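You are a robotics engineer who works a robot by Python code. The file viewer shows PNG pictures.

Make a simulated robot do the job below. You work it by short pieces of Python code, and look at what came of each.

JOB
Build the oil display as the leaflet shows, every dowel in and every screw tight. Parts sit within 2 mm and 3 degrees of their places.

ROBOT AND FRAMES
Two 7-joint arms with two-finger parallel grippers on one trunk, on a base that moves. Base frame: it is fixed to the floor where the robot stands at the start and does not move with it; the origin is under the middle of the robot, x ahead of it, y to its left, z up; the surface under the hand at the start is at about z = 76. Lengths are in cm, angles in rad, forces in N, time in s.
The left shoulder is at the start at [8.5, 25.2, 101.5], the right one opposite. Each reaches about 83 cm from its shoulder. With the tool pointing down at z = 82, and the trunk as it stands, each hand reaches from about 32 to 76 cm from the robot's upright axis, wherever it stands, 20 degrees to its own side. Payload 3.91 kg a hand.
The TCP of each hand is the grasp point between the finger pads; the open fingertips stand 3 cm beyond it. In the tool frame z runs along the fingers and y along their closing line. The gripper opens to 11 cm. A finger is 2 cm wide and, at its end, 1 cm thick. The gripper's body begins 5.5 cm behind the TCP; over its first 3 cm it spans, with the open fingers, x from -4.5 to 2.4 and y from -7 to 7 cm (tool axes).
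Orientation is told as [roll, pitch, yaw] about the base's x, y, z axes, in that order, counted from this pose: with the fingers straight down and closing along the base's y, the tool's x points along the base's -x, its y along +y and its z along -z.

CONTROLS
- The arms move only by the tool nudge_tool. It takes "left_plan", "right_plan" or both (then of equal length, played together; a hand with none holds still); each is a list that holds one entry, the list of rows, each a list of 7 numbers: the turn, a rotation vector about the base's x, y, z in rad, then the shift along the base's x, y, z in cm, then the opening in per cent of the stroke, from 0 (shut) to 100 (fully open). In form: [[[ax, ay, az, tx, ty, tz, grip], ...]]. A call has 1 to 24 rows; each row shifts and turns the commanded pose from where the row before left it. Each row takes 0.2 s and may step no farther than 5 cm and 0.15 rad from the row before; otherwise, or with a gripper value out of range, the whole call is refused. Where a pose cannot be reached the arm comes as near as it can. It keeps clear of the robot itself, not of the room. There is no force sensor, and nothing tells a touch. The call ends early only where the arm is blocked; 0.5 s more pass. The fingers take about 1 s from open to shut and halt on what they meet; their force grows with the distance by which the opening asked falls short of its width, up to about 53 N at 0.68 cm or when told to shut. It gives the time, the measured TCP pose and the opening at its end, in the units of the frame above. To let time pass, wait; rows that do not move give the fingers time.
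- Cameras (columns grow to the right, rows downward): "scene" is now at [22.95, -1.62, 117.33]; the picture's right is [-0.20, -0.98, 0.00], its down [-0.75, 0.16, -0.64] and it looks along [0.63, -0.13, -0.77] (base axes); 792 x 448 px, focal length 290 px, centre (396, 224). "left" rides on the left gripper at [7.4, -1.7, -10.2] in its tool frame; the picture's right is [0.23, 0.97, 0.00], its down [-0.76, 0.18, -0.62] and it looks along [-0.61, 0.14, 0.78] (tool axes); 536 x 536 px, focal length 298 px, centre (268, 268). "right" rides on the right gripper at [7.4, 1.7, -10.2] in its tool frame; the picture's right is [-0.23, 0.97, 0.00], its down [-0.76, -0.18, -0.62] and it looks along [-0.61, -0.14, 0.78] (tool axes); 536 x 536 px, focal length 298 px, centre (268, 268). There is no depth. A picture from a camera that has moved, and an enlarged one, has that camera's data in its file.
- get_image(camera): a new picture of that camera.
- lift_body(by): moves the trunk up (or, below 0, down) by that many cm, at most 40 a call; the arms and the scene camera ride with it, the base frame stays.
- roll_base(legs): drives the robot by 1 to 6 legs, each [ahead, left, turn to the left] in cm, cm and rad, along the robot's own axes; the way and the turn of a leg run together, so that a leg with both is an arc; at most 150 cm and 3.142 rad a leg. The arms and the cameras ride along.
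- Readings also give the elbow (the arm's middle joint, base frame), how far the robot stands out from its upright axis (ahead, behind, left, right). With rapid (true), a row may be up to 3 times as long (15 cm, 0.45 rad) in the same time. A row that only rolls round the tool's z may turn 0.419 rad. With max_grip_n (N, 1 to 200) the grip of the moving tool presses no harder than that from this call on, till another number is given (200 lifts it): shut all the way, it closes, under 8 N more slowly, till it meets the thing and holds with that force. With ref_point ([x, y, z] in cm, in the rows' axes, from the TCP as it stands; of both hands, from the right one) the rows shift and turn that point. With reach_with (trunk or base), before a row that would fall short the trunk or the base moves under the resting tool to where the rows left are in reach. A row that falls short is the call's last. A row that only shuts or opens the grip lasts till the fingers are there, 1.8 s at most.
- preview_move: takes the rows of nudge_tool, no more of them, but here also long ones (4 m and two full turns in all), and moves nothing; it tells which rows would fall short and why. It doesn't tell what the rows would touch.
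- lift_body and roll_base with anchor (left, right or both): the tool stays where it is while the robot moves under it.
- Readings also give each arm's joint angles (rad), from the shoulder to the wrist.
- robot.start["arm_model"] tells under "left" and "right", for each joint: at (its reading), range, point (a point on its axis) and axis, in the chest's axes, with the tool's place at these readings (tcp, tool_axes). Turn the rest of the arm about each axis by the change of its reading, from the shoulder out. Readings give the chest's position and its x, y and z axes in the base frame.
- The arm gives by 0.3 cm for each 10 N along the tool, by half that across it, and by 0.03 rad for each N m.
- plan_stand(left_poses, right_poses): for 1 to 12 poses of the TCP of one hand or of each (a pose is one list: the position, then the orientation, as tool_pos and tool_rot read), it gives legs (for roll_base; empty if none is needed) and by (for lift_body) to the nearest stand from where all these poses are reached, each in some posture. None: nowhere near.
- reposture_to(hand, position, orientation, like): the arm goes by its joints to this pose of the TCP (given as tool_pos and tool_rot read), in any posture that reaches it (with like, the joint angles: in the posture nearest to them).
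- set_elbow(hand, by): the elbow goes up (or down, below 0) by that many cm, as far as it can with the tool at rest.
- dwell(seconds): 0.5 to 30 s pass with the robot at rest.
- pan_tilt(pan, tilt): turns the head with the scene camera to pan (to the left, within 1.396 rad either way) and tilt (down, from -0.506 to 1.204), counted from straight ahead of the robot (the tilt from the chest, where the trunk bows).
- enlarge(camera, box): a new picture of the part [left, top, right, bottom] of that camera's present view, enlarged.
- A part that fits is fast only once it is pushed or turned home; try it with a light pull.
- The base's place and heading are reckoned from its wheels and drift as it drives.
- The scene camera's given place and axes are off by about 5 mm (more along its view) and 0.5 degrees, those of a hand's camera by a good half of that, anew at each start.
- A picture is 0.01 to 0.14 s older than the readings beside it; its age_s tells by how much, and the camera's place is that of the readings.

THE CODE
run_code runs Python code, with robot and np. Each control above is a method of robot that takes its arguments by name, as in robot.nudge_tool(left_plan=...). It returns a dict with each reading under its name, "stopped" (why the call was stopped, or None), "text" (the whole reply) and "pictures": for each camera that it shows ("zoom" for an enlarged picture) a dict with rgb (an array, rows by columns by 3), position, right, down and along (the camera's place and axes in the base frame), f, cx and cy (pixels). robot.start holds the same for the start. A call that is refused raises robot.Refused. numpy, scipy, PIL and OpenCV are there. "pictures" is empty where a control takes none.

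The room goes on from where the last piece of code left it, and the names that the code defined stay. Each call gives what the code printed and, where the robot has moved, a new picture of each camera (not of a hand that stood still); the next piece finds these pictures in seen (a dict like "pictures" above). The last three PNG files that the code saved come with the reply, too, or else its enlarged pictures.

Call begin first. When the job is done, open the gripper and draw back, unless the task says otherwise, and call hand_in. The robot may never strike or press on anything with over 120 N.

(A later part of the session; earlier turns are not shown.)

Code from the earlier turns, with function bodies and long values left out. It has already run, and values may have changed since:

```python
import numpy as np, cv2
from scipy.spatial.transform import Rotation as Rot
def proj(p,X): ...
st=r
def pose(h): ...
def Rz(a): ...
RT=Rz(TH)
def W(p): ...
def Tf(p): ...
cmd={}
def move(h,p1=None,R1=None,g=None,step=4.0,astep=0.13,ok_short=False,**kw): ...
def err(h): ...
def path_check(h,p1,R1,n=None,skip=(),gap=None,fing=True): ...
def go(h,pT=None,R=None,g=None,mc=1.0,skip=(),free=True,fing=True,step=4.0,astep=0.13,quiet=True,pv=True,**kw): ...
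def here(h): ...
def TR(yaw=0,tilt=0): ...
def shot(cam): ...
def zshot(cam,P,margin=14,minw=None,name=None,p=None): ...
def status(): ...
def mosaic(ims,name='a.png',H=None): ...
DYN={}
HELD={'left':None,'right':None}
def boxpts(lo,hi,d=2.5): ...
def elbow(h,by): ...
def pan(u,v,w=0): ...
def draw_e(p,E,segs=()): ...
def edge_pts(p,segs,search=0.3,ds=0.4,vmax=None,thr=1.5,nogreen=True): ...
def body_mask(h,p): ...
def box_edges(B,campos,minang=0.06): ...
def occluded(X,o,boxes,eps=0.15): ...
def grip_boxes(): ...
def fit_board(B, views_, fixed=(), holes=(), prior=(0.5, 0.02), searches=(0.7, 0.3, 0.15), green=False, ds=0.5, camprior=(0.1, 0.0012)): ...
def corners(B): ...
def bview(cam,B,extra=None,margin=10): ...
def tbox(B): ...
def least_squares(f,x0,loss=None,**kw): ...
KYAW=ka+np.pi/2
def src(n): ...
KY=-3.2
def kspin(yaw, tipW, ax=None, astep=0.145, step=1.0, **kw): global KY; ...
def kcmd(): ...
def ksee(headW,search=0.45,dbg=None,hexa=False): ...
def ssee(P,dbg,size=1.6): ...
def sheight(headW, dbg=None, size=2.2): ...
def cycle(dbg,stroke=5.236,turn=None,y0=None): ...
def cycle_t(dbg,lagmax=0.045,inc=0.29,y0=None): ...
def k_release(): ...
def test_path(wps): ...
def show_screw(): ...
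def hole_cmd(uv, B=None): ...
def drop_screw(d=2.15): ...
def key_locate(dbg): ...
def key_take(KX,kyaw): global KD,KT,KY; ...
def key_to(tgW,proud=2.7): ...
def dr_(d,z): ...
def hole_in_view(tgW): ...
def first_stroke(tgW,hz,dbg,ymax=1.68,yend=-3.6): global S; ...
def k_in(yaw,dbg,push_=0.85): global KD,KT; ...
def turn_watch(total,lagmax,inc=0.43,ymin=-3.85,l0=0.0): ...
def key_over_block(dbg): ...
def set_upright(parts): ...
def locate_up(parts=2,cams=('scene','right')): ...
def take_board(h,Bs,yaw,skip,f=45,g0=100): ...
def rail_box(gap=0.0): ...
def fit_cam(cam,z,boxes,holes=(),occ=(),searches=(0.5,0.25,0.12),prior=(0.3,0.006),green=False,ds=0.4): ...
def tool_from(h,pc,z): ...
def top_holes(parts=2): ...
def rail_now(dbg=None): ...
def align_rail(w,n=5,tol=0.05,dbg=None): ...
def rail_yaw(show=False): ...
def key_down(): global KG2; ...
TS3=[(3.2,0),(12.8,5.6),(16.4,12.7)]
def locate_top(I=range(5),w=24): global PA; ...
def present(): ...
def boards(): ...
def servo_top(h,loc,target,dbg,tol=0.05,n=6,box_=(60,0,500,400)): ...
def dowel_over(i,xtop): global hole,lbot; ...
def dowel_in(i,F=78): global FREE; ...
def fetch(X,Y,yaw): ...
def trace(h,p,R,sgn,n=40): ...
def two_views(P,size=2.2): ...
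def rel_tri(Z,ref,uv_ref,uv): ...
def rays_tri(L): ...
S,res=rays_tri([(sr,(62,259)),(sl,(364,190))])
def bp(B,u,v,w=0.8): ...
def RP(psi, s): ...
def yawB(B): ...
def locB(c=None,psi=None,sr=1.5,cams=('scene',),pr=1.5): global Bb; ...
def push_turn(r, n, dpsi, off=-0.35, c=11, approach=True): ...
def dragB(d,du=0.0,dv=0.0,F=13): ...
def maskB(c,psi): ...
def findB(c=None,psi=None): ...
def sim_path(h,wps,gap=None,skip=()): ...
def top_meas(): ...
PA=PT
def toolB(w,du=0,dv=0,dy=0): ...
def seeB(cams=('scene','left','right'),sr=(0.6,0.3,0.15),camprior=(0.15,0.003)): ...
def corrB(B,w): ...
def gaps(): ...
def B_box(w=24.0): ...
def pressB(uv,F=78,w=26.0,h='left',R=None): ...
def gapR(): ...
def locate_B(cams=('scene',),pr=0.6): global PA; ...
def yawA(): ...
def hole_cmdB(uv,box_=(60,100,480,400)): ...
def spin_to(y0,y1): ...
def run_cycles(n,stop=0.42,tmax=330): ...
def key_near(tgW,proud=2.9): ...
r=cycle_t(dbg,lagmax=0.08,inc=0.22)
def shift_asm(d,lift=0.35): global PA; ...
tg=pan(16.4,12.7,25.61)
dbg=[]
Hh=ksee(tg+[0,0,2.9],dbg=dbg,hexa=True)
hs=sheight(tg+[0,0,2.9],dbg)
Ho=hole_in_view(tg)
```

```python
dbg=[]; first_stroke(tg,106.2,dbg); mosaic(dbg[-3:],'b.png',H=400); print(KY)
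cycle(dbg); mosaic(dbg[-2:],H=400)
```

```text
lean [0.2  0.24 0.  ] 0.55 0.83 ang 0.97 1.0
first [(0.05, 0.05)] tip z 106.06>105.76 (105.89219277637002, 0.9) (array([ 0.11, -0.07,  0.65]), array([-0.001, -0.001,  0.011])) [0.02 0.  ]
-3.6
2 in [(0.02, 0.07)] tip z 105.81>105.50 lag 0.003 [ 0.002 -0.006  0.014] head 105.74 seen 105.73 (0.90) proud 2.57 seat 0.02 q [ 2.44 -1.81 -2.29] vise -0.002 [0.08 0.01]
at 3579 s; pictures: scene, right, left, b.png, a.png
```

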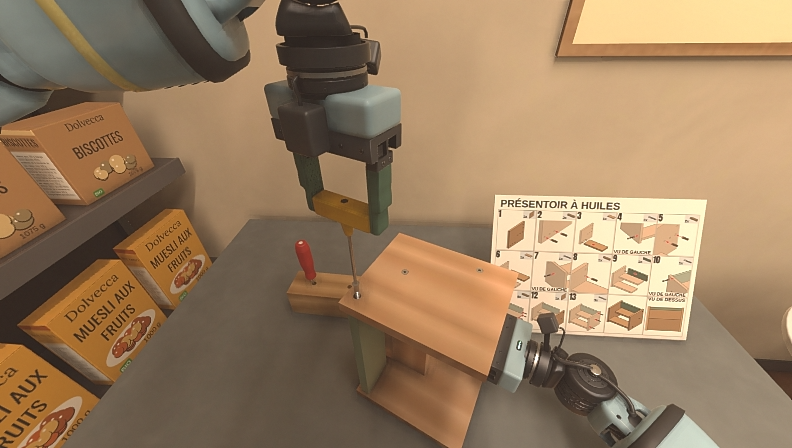

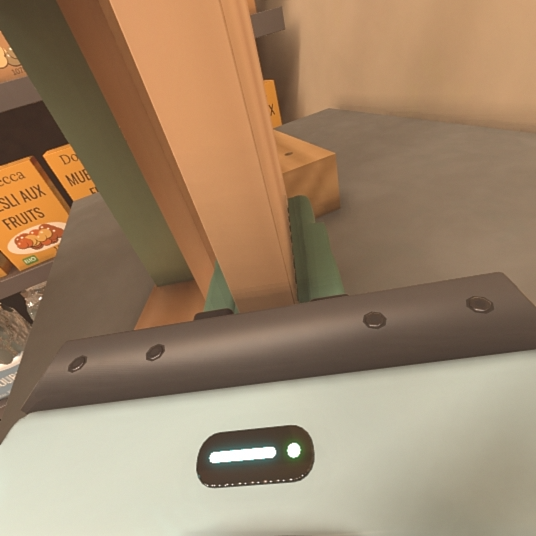

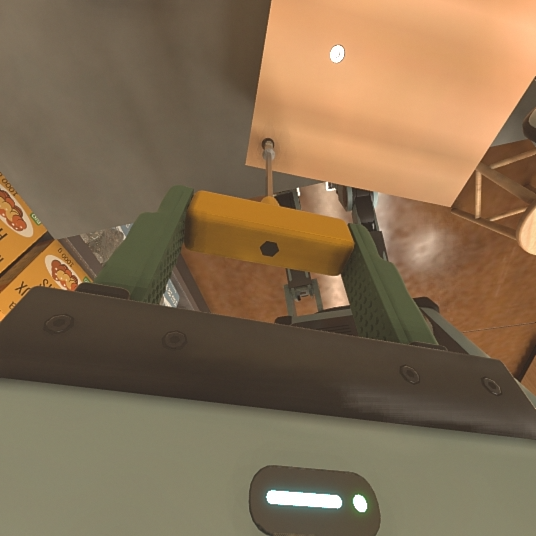

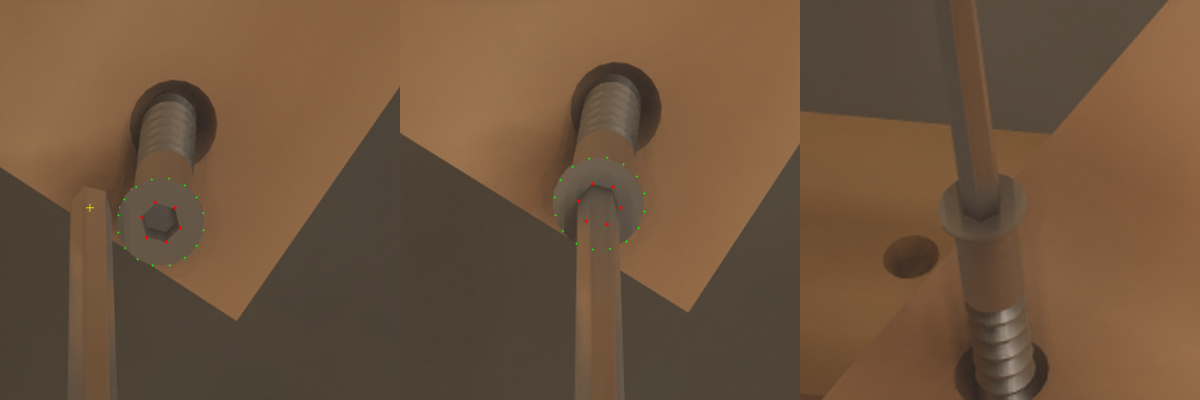

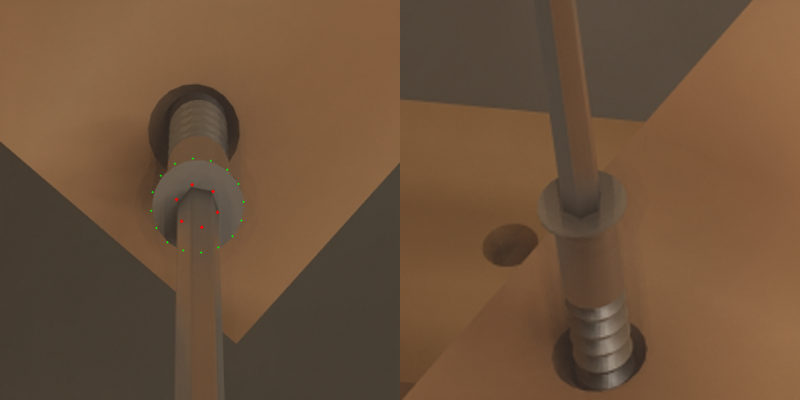

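```python
pr=run_cycles(4,stop=0.5,tmax=260)
```

```text
3 in [(0.02, 0.07)] tip z 105.59>105.21 lag 0.004 [-0.001 -0.007  0.007] head 105.53 seen 105.63 (0.90) proud 2.36 seat 0.02 q [ 2.44 -1.79 -2.3 ] vise -0.01 [0.09 0.01]
4 in [(0.02, 0.07)] tip z 105.26>104.97 lag 0.003 [ 0.002 -0.006  0.015] head 105.30 seen 105.41 (0.89) proud 2.13 seat 0.02 q [ 2.44 -1.8  -2.29] vise -0.01 [0.09 0.01]
5 in [(0.03, 0.06)] tip z 105.05>104.86 lag 0.006 [-0.    -0.014  0.008] head 105.14 seen 105.25 (0.90) proud 1.97 seat 0.02 q [ 2.43 -1.79 -2.29] vise -0.014 [0.1 0. ]
wall 336
at 3640 s; pictures: scene, left, a.png
```

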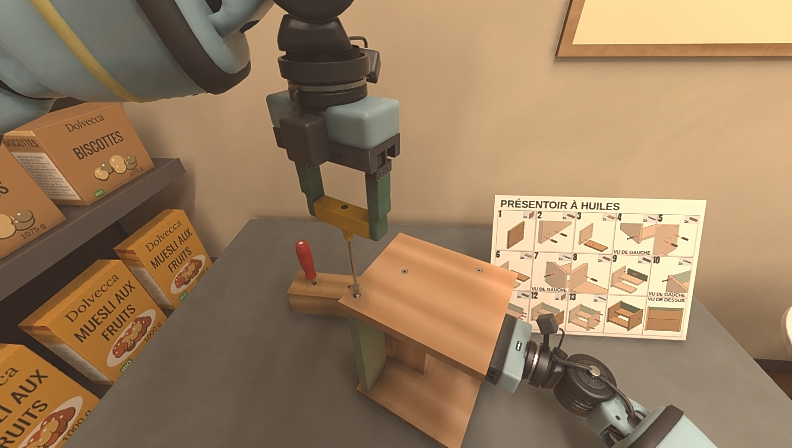

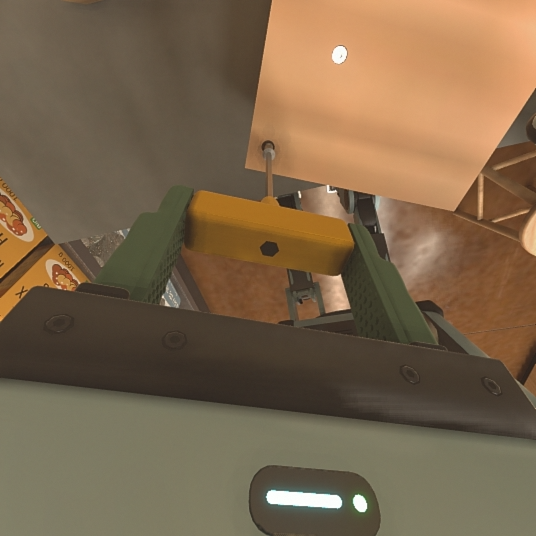

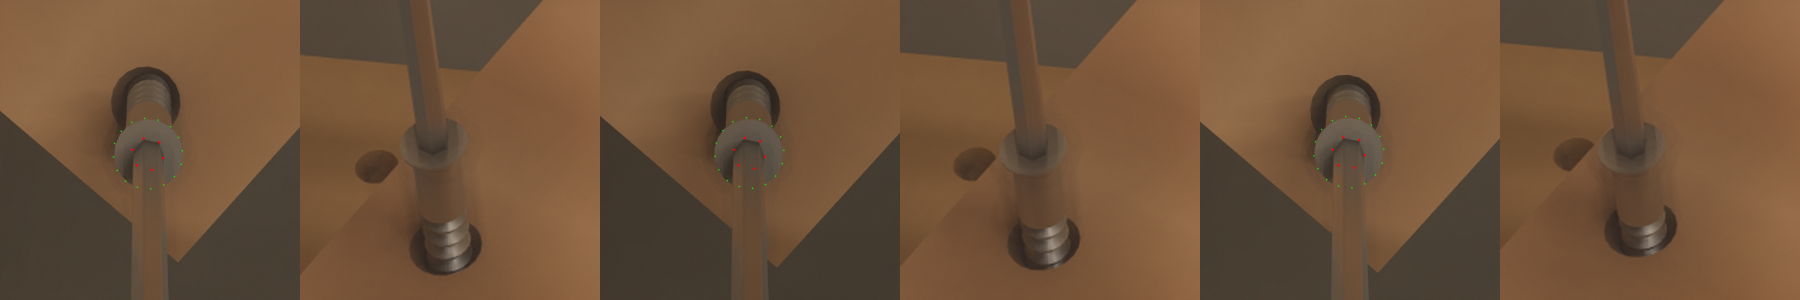

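```python
S['axis']=S['axis']+W([0.2,0,0]); S['head'][2]-=0.08
pr=run_cycles(3,stop=0.6,tmax=260)
```

```text
6 in [(0.03, 0.06)] tip z 104.77>104.45 lag 0.006 [ 0.003 -0.003  0.018] head 104.76 seen 104.76 (0.89) proud 1.59 seat 0.03 q [ 2.4  -1.8  -2.28] vise -0.011 [0.1  0.01]
7 in [(0.04, 0.05)] tip z 104.49>104.35 lag 0.011 [ 0.007 -0.006  0.02 ] head 104.55 seen 104.54 (0.90) proud 1.38 seat 0.03 q [ 2.4  -1.8  -2.27] vise -0.011 [0.1  0.01]
8 in [(0.04, 0.04)] tip z 104.27>104.02 lag 0.005 [ 0.003 -0.007  0.016] head 104.25 seen 104.18 (0.90) proud 1.08 seat 0.04 q [ 2.4  -1.81 -2.27] vise -0.011 [0.1  0.02]
wall 338
at 3701 s; pictures: scene, left, a.png
```

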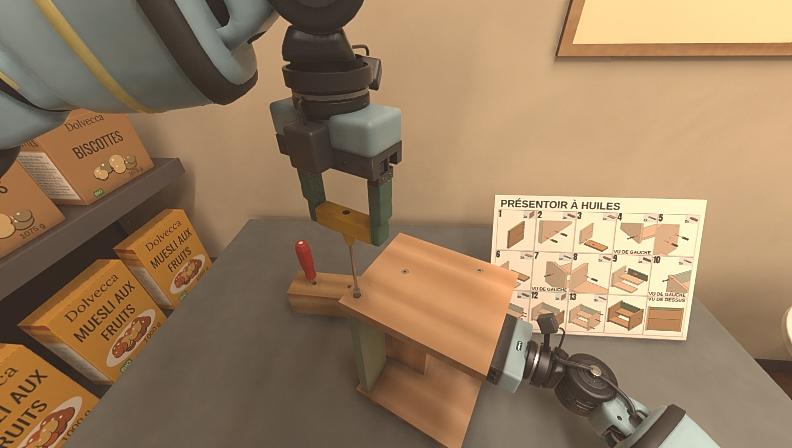

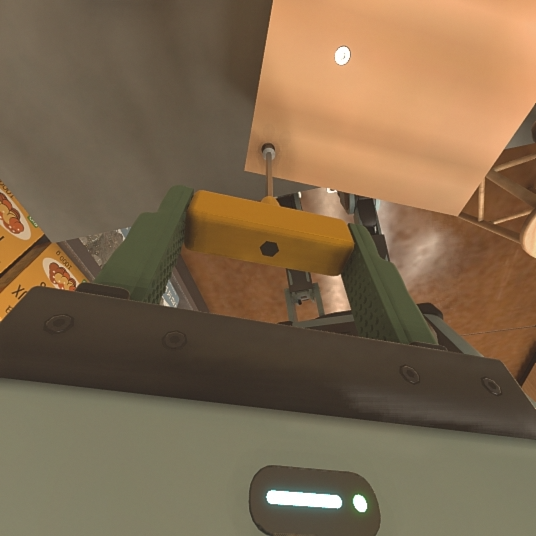

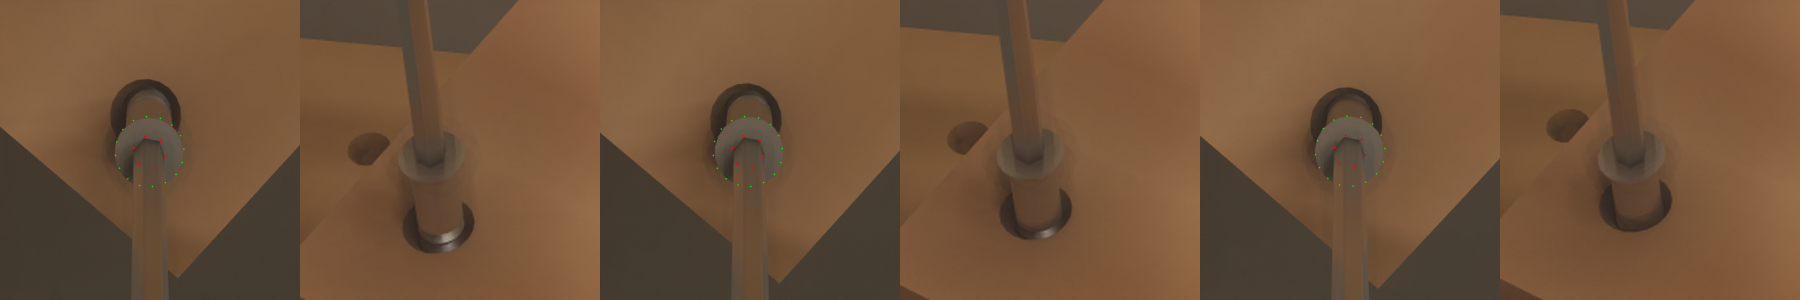

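```python
pr=run_cycles(3,stop=0.45,tmax=260)
```

```text
9 in [(0.03, 0.06)] tip z 104.01>103.72 lag 0.015 [ 0.003 -0.01   0.017] head 104.01 seen 104.06 (0.89) proud 0.84 seat 0.03 q [ 2.39 -1.78 -2.27] vise -0.016 [0.12 0.02]
10 in [(0.03, 0.05)] tip z 103.83>103.52 lag 0.007 [ 0.001 -0.011  0.023] head 103.78 seen 103.81 (0.89) proud 0.61 seat 0.03 q [ 2.36 -1.81 -2.25] vise -0.015 [0.13 0.02]
11 in [(0.05, 0.03)] tip z 103.65>103.25 lag 0.0 [ 0.003 -0.009  0.026] head 103.52 seen 103.54 (0.90) proud 0.35 seat 0.04 q [ 2.37 -1.8  -2.25] vise -0.016 [0.12 0.03]
wall 348
at 3761 s; pictures: scene, left, a.png
```

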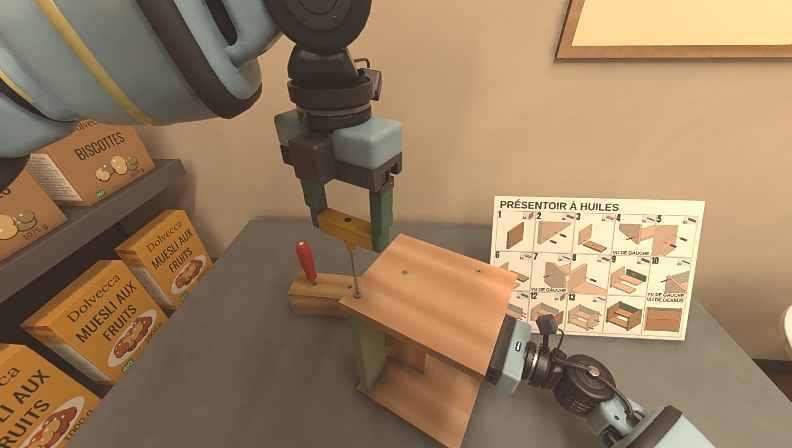

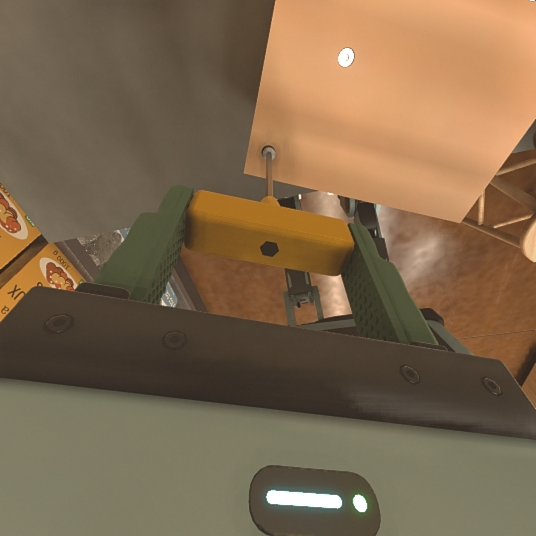

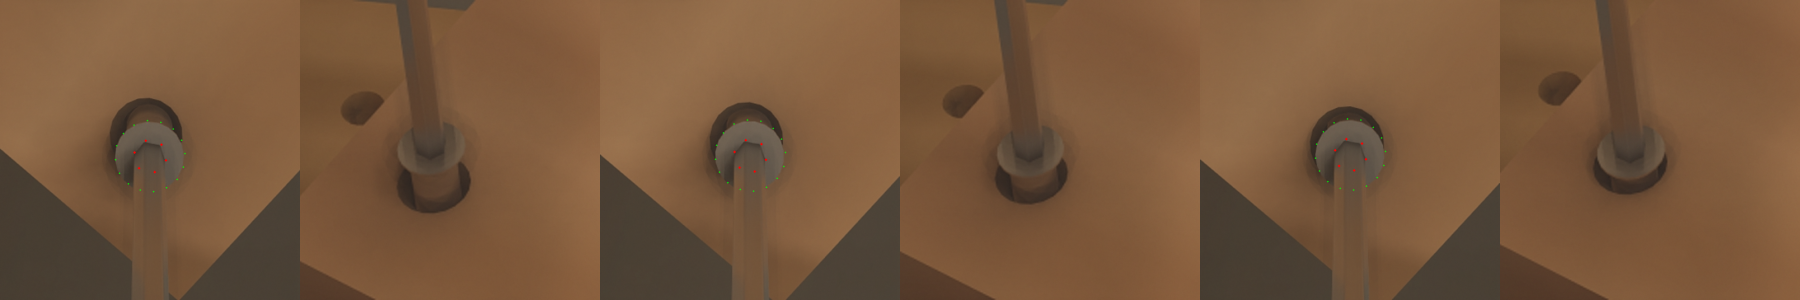

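```python
dbg=[]; r=cycle_t(dbg,lagmax=0.08,inc=0.26); print(r)
if not r: r=cycle_t(dbg,lagmax=0.08,inc=0.22); print(r)
mosaic(dbg,H=400)
```

```text
turn [(0.26, 30), (0.52, 29), (0.78, 30), (1.04, 22), (1.3, 21), (1.56, 29), (1.82, 23), (2.08, 25), (2.34, 29), (2.6, 27), (2.86, 28), (3.12, 27), (3.38, 26), (3.64, 26), (3.9, 29), (4.16, 29), (4.42, 28), (4.68, 22), (4.94, 31), (5.2, 23), (5.24, 30)] vise -17
12 in [(0.05, 0.04)] tip z 103.19>103.02 proud 0.11 seat 0.04 gaps 7.47 1.57
False
 turn [(0.22, 31), (0.44, 34), (0.66, 29), (0.88, 30), (1.1, 31), (1.32, 35), (1.54, 29), (1.76, 30), (1.98, 32), (2.2, 34), (2.42, 37), (2.64, 51), (2.74, 57), (2.84, 73), (2.89, 79), (2.94, 74), (2.99, 83)] vise -39
13 in [(0.05, 0.04)] tip z 103.11>102.81 proud -0.06 seat 0.03 gaps 7.46 1.57
True
at 3813 s; pictures: scene, left, a.png
```

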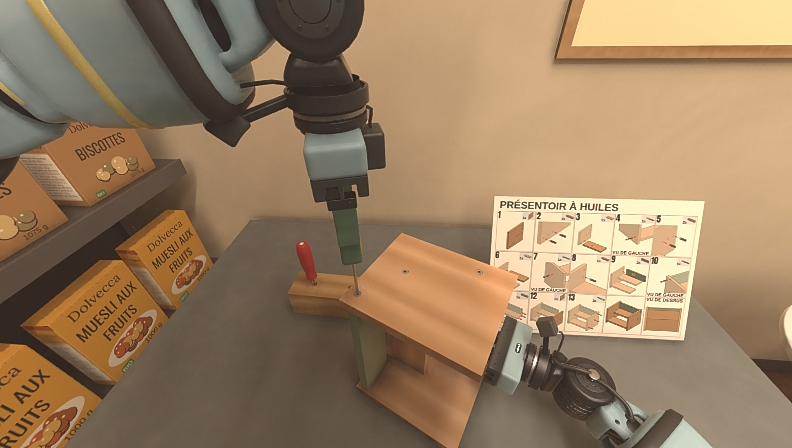

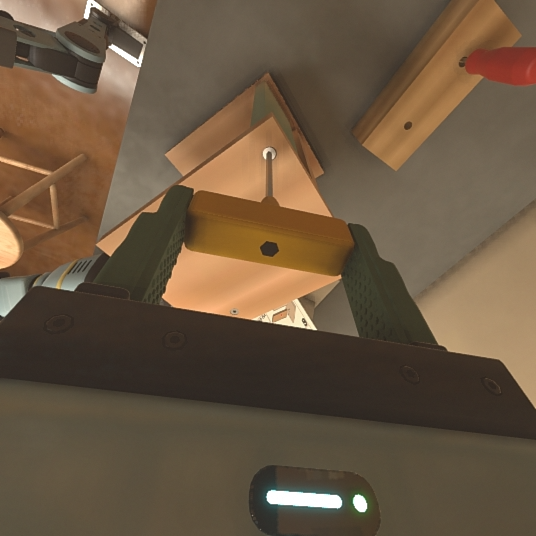

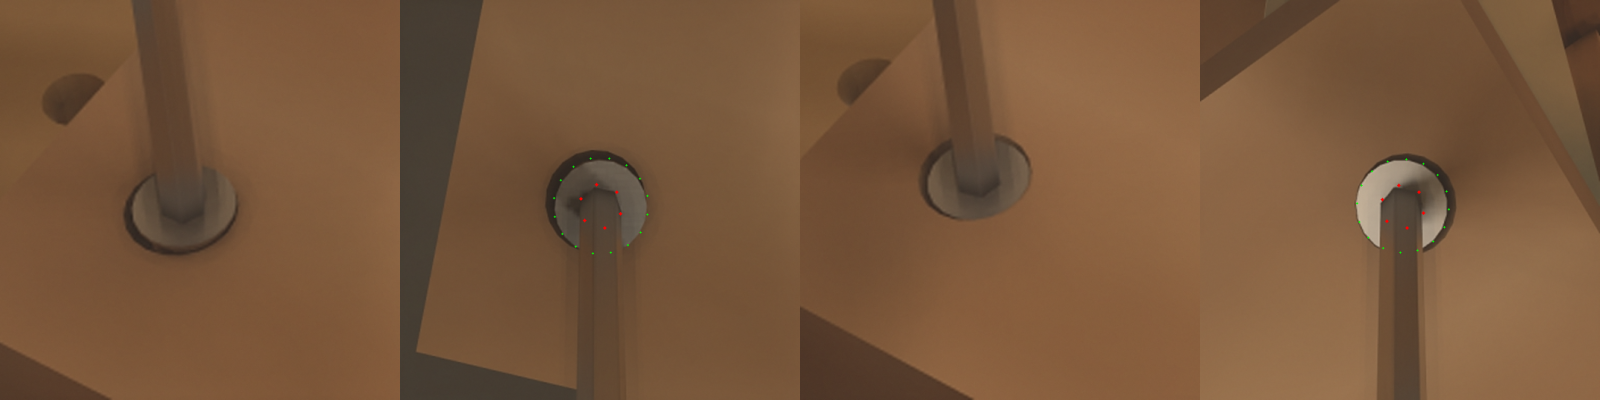

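```python
k_release(); kspin(KY,kcmd()+[0,0,1.0]); kspin(1.5,kcmd()); DYN.pop('sc3')
ims=shift_asm((-4,4.3))
def recheck(uv,dbg,lagmax=0.072):
    global tg,S
    tg=pan(*uv,25.6); key_near(tg,0.0)
    Hh=ksee(tg-[0,0,0.02],dbg=dbg,hexa=True); print(Tf(Hh['X']-tg).round(2),round(Hh['r'],3),round(Hh['s'],2),'ang',round(Hh['ang'],2),round(Hh['sh'],2))
    y0=Hh['ang']+np.pi/6; y0+=np.pi/3*np.floor((1.68-y0)/(np.pi/3)); S=dict(head=Hh['X'].copy(),n=1,axis=tg.copy())
    print(k_in(y0,dbg)); return turn_watch(1.0,lagmax,0.08)
dbg=[]; r=recheck((12.8,5.6),dbg); print(r); mosaic(dbg,H=400)
```

```text
released (array([0.2 , 0.14, 0.43]), array([ 0.006, -0.006, -0.003])) (array([-0.16,  0.03, -0.07]), array([ 0.009, -0.004, -0.015]))
(array([-0.06,  0.05, -0.04]), array([-0.003,  0.001, -0.012]))
((4.9, 'table', 'fore', np.float64(0.5)), np.float64(0.0), np.float64(0.7), array([ 0.73,  0.58, -0.79,  1.81, -1.04,  0.37, -1.48]))
(array([ 0.05, -0.07, -0.03]), array([ 0.008, -0.002,  0.004]))
panel 1.1656 [53.68 -4.45 77.56]
panel 1.1655 [53.68 -4.45 77.56]
((14.4, 'B', 'finger', np.float64(0.5)), np.float64(0.0), np.float64(0.25), array([ 2.72,  0.34, -1.84,  1.53,  2.23, -1.62,  2.6 ]))
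KT [ 0.152  0.031 13.62 ]
[ 0.36 -0.05 -0.02] 0.508 1.0 ang 0.7 0.97
[(0.1, 0.1), (0.16, 0.14), (0.07, 0.02)]
 turn [(0.08, 17), (0.16, 58), (0.21, 80)] vise -45
True
at 3840 s; pictures: scene, right, left, a.png
```

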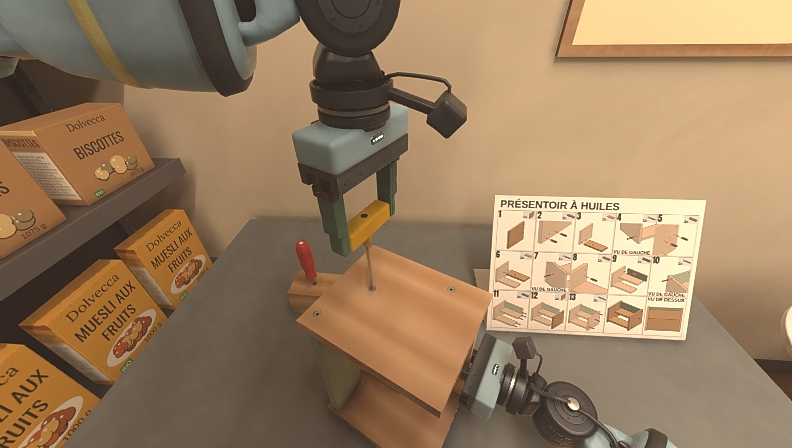

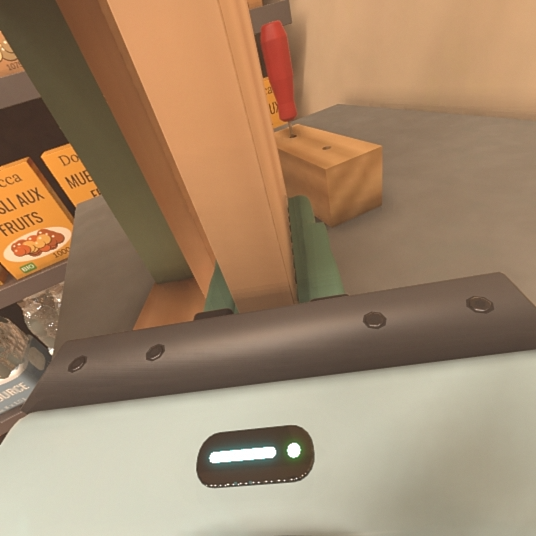

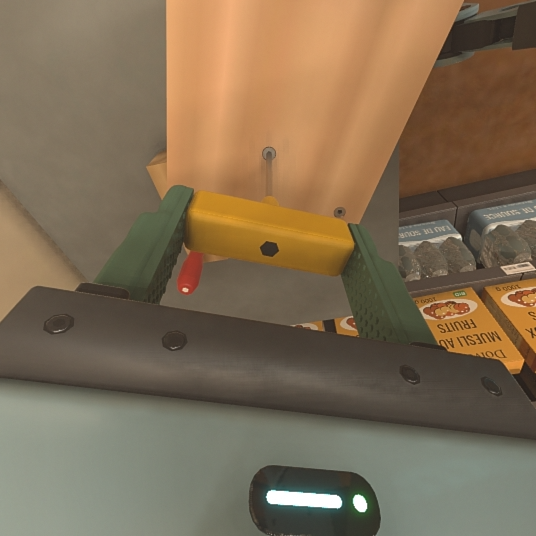

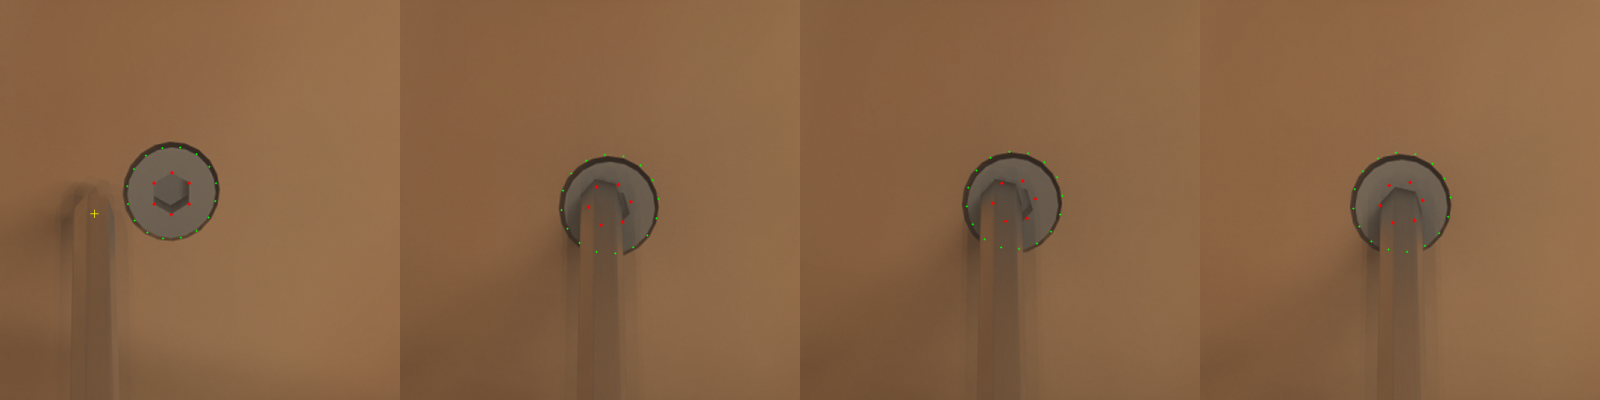

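```python
k_release(); kspin(KYAW,kcmd()+[0,0,1.0]); dbg=[]
for uv in TS3: ssee(pan(*uv,25.6),dbg,1.2)
mosaic(dbg,'b.png',H=350); dbg=[]
hole=key_over_block(dbg); mosaic(dbg,H=400); status()
```

```text
released (array([ 0.12, -0.09,  0.52]), array([ 0.001, -0.008,  0.001])) (array([-0.09,  0.03, -0.18]), array([ 0.003,  0.   , -0.015]))
(array([ 0.09,  0.05, -0.09]), array([-0.002, -0.002, -0.007]))
((6.0, 'B', 'body', np.float64(1.0)), np.float64(0.0), np.float64(0.56), array([ 2.25,  0.33, -2.01,  1.1 ,  1.94, -1.38,  2.22]))
[70.87 18.75 82.4 ] [-0.22 -0.24 -2.99] 0.56 1.0
[70.82 18.8  82.4 ] [-0.05  0.05 -1.  ] 0.56 0.87
left [70.98 18.74 97.08] rpy [-0.01 -0.01  1.53] gap 7.46 q [2.227, 0.33, -2.037, 1.114, 1.934, -1.337, 2.222] elb [ 46.  36. 122.] [(4.0, 'key', 'finger'), (5.8, 'B', 'body')]
right [55.31 -1.45 87.31] rpy [-2.89  1.56  1.4 ] gap 1.57 q [0.712, 0.562, -0.777, 1.803, -1.04, 0.38, -1.494] elb [ 24. -39.  89.] [(-0.4, 's1', 'finger'), (3.7, 's2', 'finger')]
at 3852 s; pictures: scene, left, b.png, a.png
```

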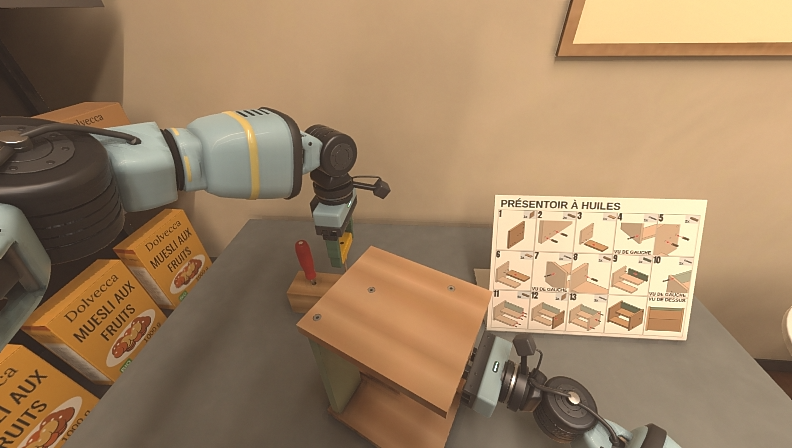

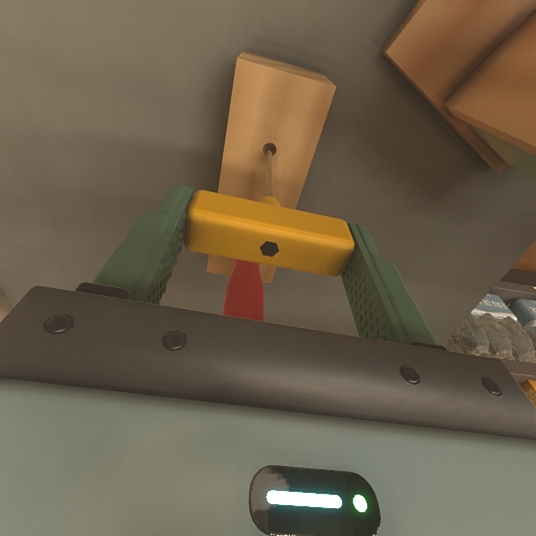

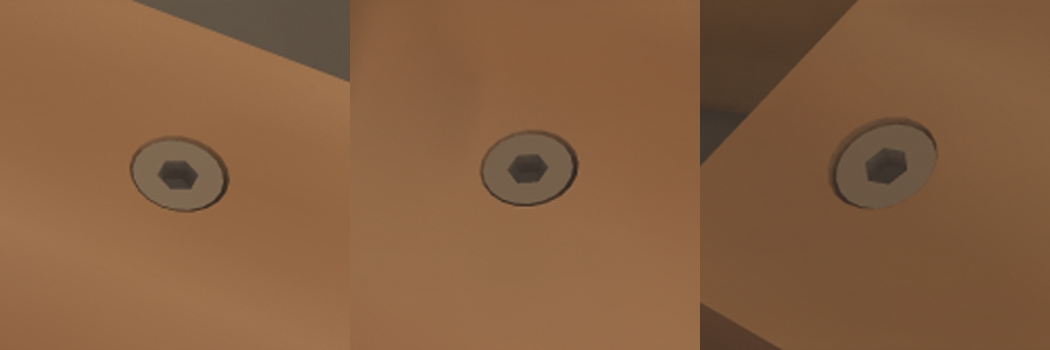

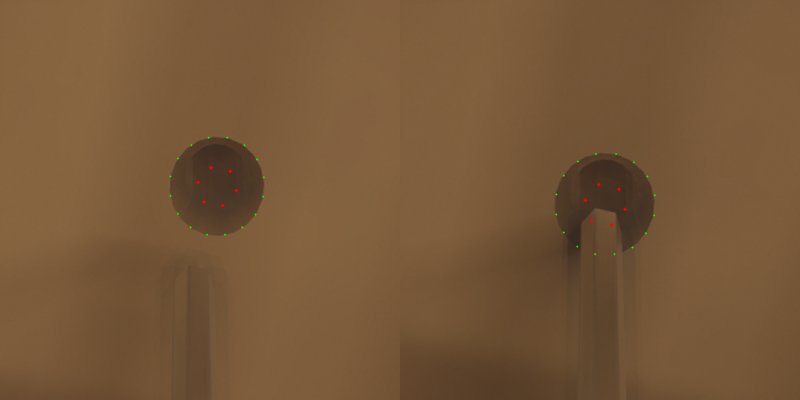

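```python
key_down(); status(); dbg=[]; KX2,ky2=key_locate(dbg); mosaic(dbg)
```

```text
hole [-0.07  0.06  0.  ]
 hole [-0.09  0.05  0.  ]
 hole [0.   0.08 0.  ]
left [70.86 18.88 97.86] rpy [-0.   -0.02  1.53] gap 10.98 q [2.265, 0.337, -2.053, 1.134, 1.958, -1.339, 2.225] elb [ 46.  36. 123.] [(4.9, 'key', 'finger'), (5.3, 'B', 'body')]
right [55.28 -1.45 87.3 ] rpy [-2.76  1.57  1.54] gap 1.57 q [0.728, 0.572, -0.791, 1.813, -1.04, 0.368, -1.482] elb [ 25. -39.  89.] [(-0.3, 's1', 'finger'), (3.7, 's2', 'finger')]
key [71.15 18.27 89.6 ] 1.543 7.44 2.55
at 3865 s; pictures: scene, left, a.png
```

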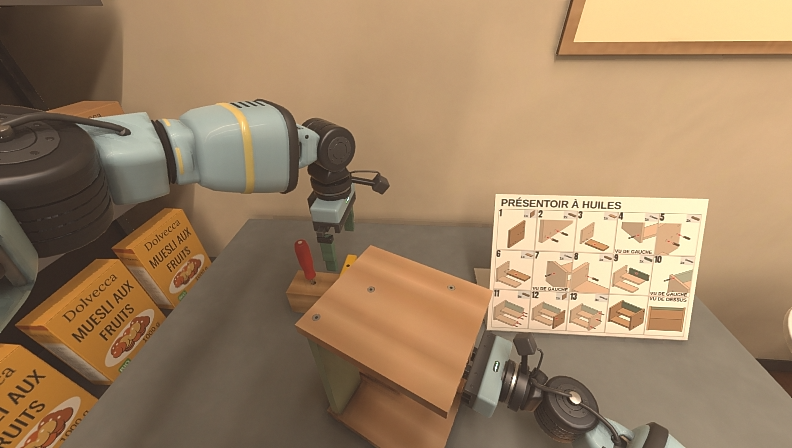

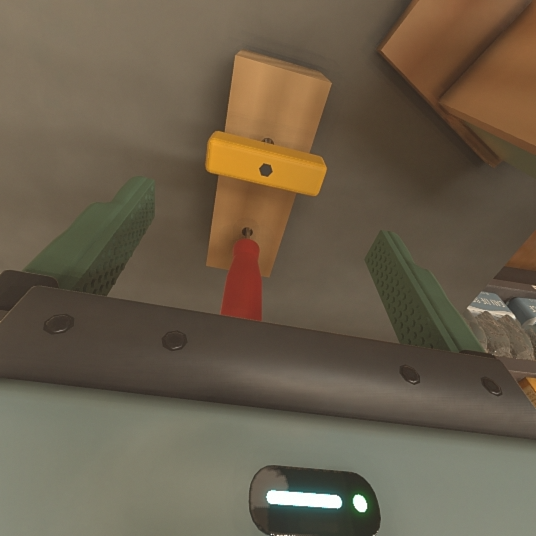

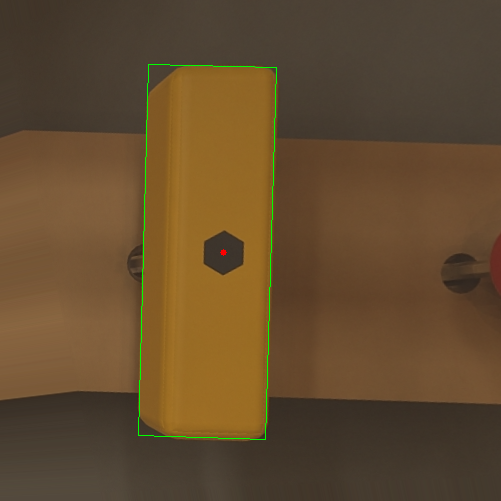

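```python
go('left',(70.9,19,108),TR(1.54,0.03),skip=('key',)); go('left',(64,32,112),TR(1.3,0.4),g=45); elbow('left',-6)
mosaic(locate_B(pr=0.4)); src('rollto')
PARTS=[((8,6.3,-.8),(10,8.5,.8)),((8,6.3,24.8),(10,8.5,.8)),((3.2,0,12),(4.8,.8,12)),((12.8,5.6,12),(4.8,.8,12)),((16.4,11.05,12),(.8,3.3,12))]
def disp_boxes(F): return [(F[1]+F[0]@np.array(c,float),F[0],np.array(h,float)) for c,h in PARTS]
def disp_pts(): return np.concatenate([np.array(c)+boxpts(-np.array(h),np.array(h),3.0) for c,h in PARTS])
def grip_rel(h,F): p,R=pose(h); return (R.T@F[0],R.T@(F[1]-p))
def frame_of(h,G,meas=True): p,R=pose(h) if meas else cmd[h]; return (R@G[0],p+R@G[1])
FD=(RT@PA[0],pan(0,0,0)); GR=grip_rel('right',FD); print(GR[0].round(3),GR[1].round(2))
DYN.clear(); HELD['right']=GR[1]+disp_pts()@GR[0].T
psi=yawA(); R0r=TR(psi-np.pi,np.pi/2); print((R0r@Rz(np.pi/2)).round(2),RP(psi,-1).round(2))
h0=here('right'); print(h0)
wr=[(h0+[0,0,2.5],R0r),((52,-3,91),R0r),((51,-4,91.5),R0r@Rz(0.5)),((50.5,-4.5,91),R0r@Rz(1.0)),((50,-5,90),R0r@Rz(np.pi/2))]
sim_path('right',wr,gap=1.6)
```

```text
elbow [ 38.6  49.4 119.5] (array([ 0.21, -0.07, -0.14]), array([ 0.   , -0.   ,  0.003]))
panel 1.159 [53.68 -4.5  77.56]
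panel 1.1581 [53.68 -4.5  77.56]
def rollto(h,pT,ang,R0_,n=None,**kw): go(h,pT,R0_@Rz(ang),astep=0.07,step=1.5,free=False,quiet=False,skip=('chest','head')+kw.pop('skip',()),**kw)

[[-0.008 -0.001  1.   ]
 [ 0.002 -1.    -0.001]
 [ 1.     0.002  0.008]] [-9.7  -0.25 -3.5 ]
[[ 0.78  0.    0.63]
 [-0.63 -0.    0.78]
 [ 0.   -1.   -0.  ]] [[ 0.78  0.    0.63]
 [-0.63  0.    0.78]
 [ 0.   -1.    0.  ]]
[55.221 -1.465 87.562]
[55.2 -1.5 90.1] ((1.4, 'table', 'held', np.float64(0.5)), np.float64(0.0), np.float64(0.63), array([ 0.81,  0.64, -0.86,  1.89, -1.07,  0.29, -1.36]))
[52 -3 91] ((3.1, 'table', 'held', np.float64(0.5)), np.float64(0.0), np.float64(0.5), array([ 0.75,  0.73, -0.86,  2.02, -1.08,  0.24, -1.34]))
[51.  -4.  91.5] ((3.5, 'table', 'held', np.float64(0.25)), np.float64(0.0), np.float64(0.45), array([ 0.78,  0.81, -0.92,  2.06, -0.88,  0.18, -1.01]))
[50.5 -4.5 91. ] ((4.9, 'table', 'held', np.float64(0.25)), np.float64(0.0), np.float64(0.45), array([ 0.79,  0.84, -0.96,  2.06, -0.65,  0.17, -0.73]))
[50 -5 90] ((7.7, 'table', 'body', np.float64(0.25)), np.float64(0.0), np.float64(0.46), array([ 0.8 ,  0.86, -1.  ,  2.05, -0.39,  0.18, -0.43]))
at 3870 s; pictures: scene, right, left, a.png
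```

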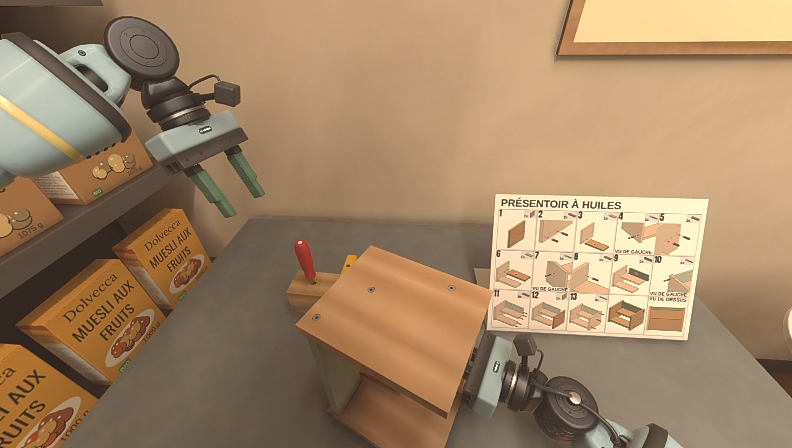

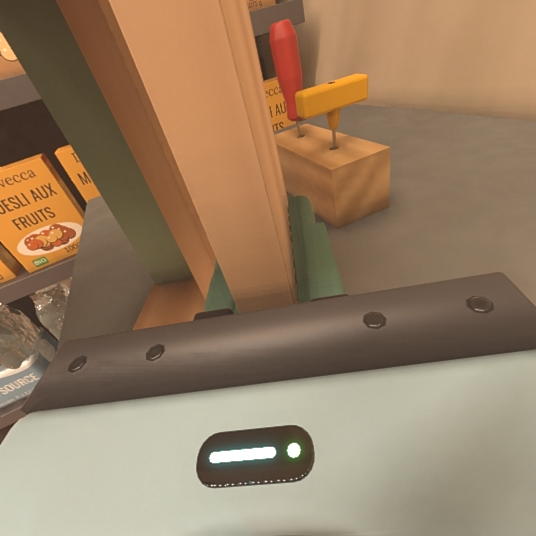

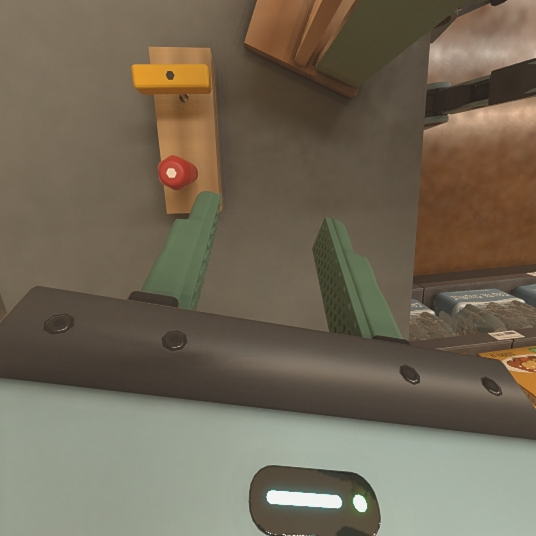

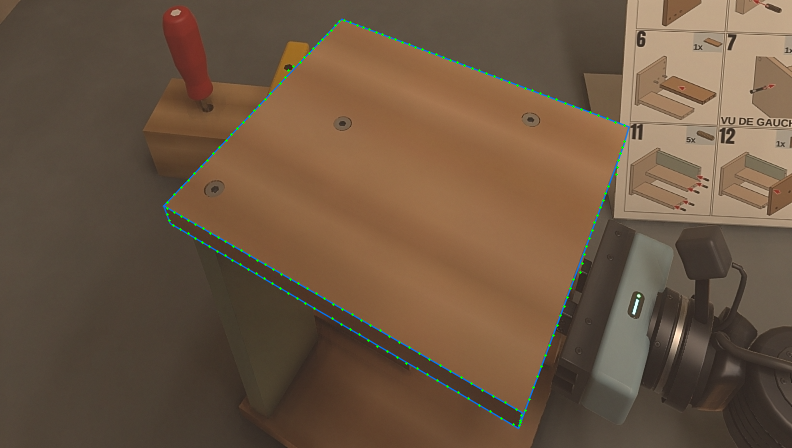

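```python
r0=shot('right')['rgb'].astype(int)
move('right',W(h0+[0,0,2.5]),step=0.6); print(err('right'),st['right_finger_gap'])
def see_disp(F,cams=('scene',),pr=(0.5,0.03),sr=(0.8,0.35,0.15),part=1):
    Bs=disp_boxes(F); V=[bview(c,Bs[part],margin=10) if c=='scene' else (c,shot(c)) for c in cams]
    B,ims,inf=fit_board(Bs[part],V,prior=([pr[0]]*3,[pr[1]]*3),camprior=(0.03,0.0006),searches=sr)
    return (B[1],B[0]-B[1]@np.array(PARTS[part][0],float)),ims,inf
F1,ims,inf=see_disp(frame_of('right',GR)); G1=grip_rel('right',F1); print(G1[1].round(2),Rot.from_matrix(G1[0]@GR[0].T).as_rotvec().round(3),inf['n']); mosaic(ims)
```

```text
(array([-0.08, -0.16, -0.2 ]), array([-0.008, -0.001, -0.001])) 1.57
[-9.66 -0.2  -3.6 ] [ 0.003 -0.02  -0.007] [(0, 0, 188)]
at 3873 s; pictures: scene, right, a.png
```

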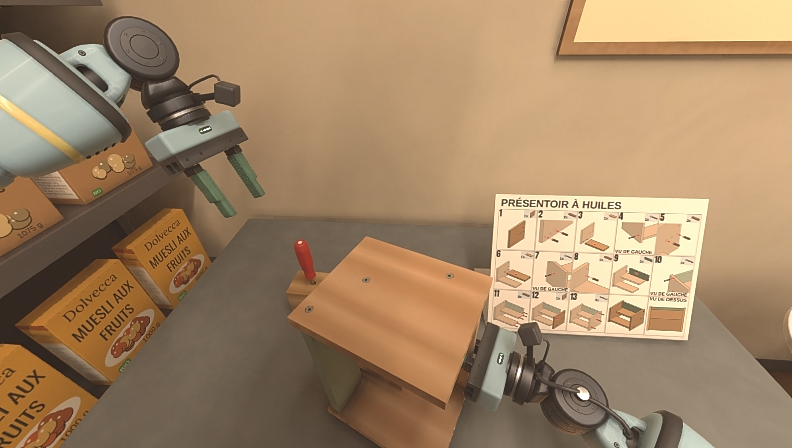

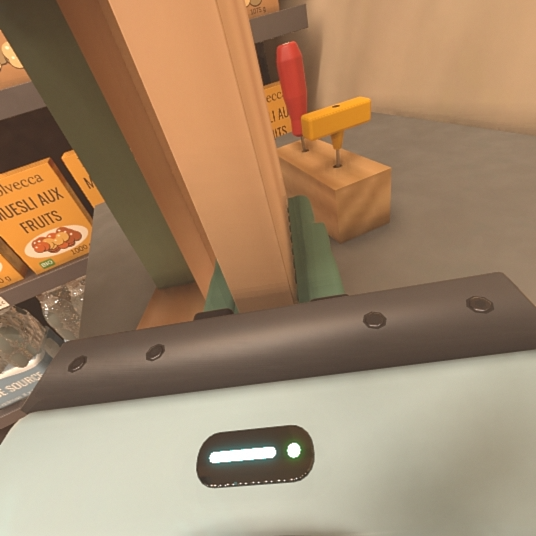

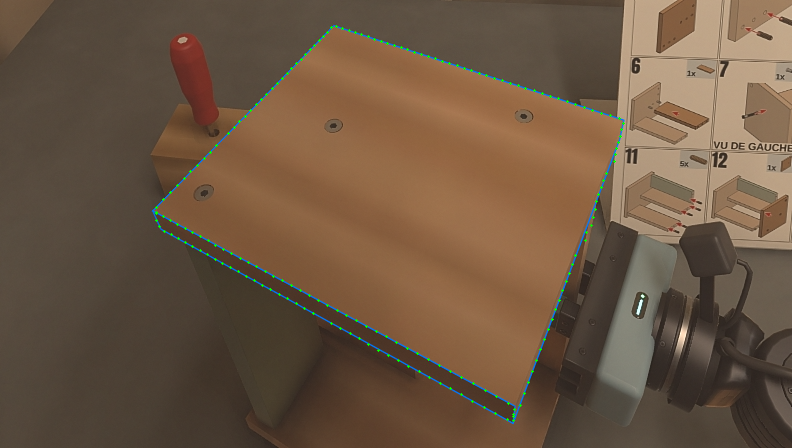

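```python
for p,R in wr[1:]:
    go('right',p,R,astep=0.07,step=1.5,free=False); print(err('right'),st['right_finger_gap'])
status()
def fit_disp(F,cams=('scene',),pr=(0.6,0.04),sr=(0.9,0.4,0.2)):
    # all five boards as one rigid body
    V=[(c,zshot(c,np.concatenate([corners(b) for b in disp_boxes(F)]),margin=8) if c=='scene' else shot(c)) for c in cams]; x=np.zeros(6); c0=F[1]+F[0]@[8,6.3,12]; gb=grip_boxes()
    def Fx(x): dR=Rot.from_rotvec(x[3:]).as_matrix(); return (dR@F[0],c0+x[:3]+dR@(F[1]-c0))
    for s_ in sr:
        Fn=Fx(x); Bs=disp_boxes(Fn); data=[]
        for c,z in V:
            o=z['position']; occ=Bs+[b for b in gb if (np.abs(b[1].T@(o-b[0]))>b[2]+1).any()]; E=[]
            for b in Bs: E+=[e for e in edge_pts(z,[(b[0]+b[1]@a,b[0]+b[1]@b_) for a,b_ in box_edges(b,o)],search=s_,ds=0.6,vmax=None if c=='scene' else body_mask(c,z),nogreen=False) if not occluded(e[1],o,occ)]
            data.append((z,(np.array([e[1] for e in E])-Fn[1])@Fn[0],np.array([e[2] for e in E]),np.array([e[3] for e in E]),np.array([e[4] for e in E]),E))
        def f(x):
            R,t=Fx(x); return np.concatenate([((proj(z,t+L@R.T)-U)*N).sum(1)*S_/0.05 for z,L,U,N,S_,_ in data]+[x[:3]/pr[0],x[3:]/pr[1]])
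        s=least_squares(f,x,loss='cauchy' if s_<0.5 else 'soft_l1'); x=s.x
    Fn=Fx(x); ims=[draw_e(z,E) for z,*_,E in data]
    print('disp',Tf(Fn[1]).round(2),'u',Tf(Fn[0][:,0]).round(3),'v',Tf(Fn[0][:,1]).round(3),'dx',np.r_[Tf(x[:3]),Tf(x[3:])].round(3),[len(d[1]) for d in data],'med',round(float(np.median(np.abs(s.fun)))*0.05,3)); return Fn,ims
F1,ims=fit_disp(frame_of('right',GR)); mosaic(ims,H=550)
```

```text
(array([-0.15,  0.17, -0.11]), array([-0.005, -0.   ,  0.006])) 1.57
(array([-0.05, -0.  ,  0.02]), array([-0.004, -0.001,  0.002])) 1.57
(array([-0.04,  0.01, -0.14]), array([-0.006, -0.005,  0.002])) 1.57
(array([-0.13, -0.04, -0.23]), array([ 0.001,  0.005, -0.001])) 1.57
left [ 64.23  31.93 111.9 ] rpy [0.  0.4 1.3] gap 5.01 q [2.114, 0.813, -1.325, 1.274, 1.951, -1.806, 1.88] elb [ 39.  49. 120.] [(13.6, 'rack', 'elbow'), (13.8, 'red', 'finger')]
right [49.87 -5.03 89.77] rpy [-1.57 -0.    2.73] gap 1.57 q [0.782, 0.86, -0.99, 2.056, -0.398, 0.178, -0.424] elb [ 24. -47.  94.] [(7.9, 'leaf', 'held'), (8.1, 'table', 'body')]
disp [39.29 -4.67 89.88] u [0.352 0.936 0.001] v [ 0.007 -0.003  1.   ] dx [-0.41   0.291 -0.209  0.005  0.003  0.046] [414] med 0.013
at 3881 s; pictures: scene, right, a.png
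```

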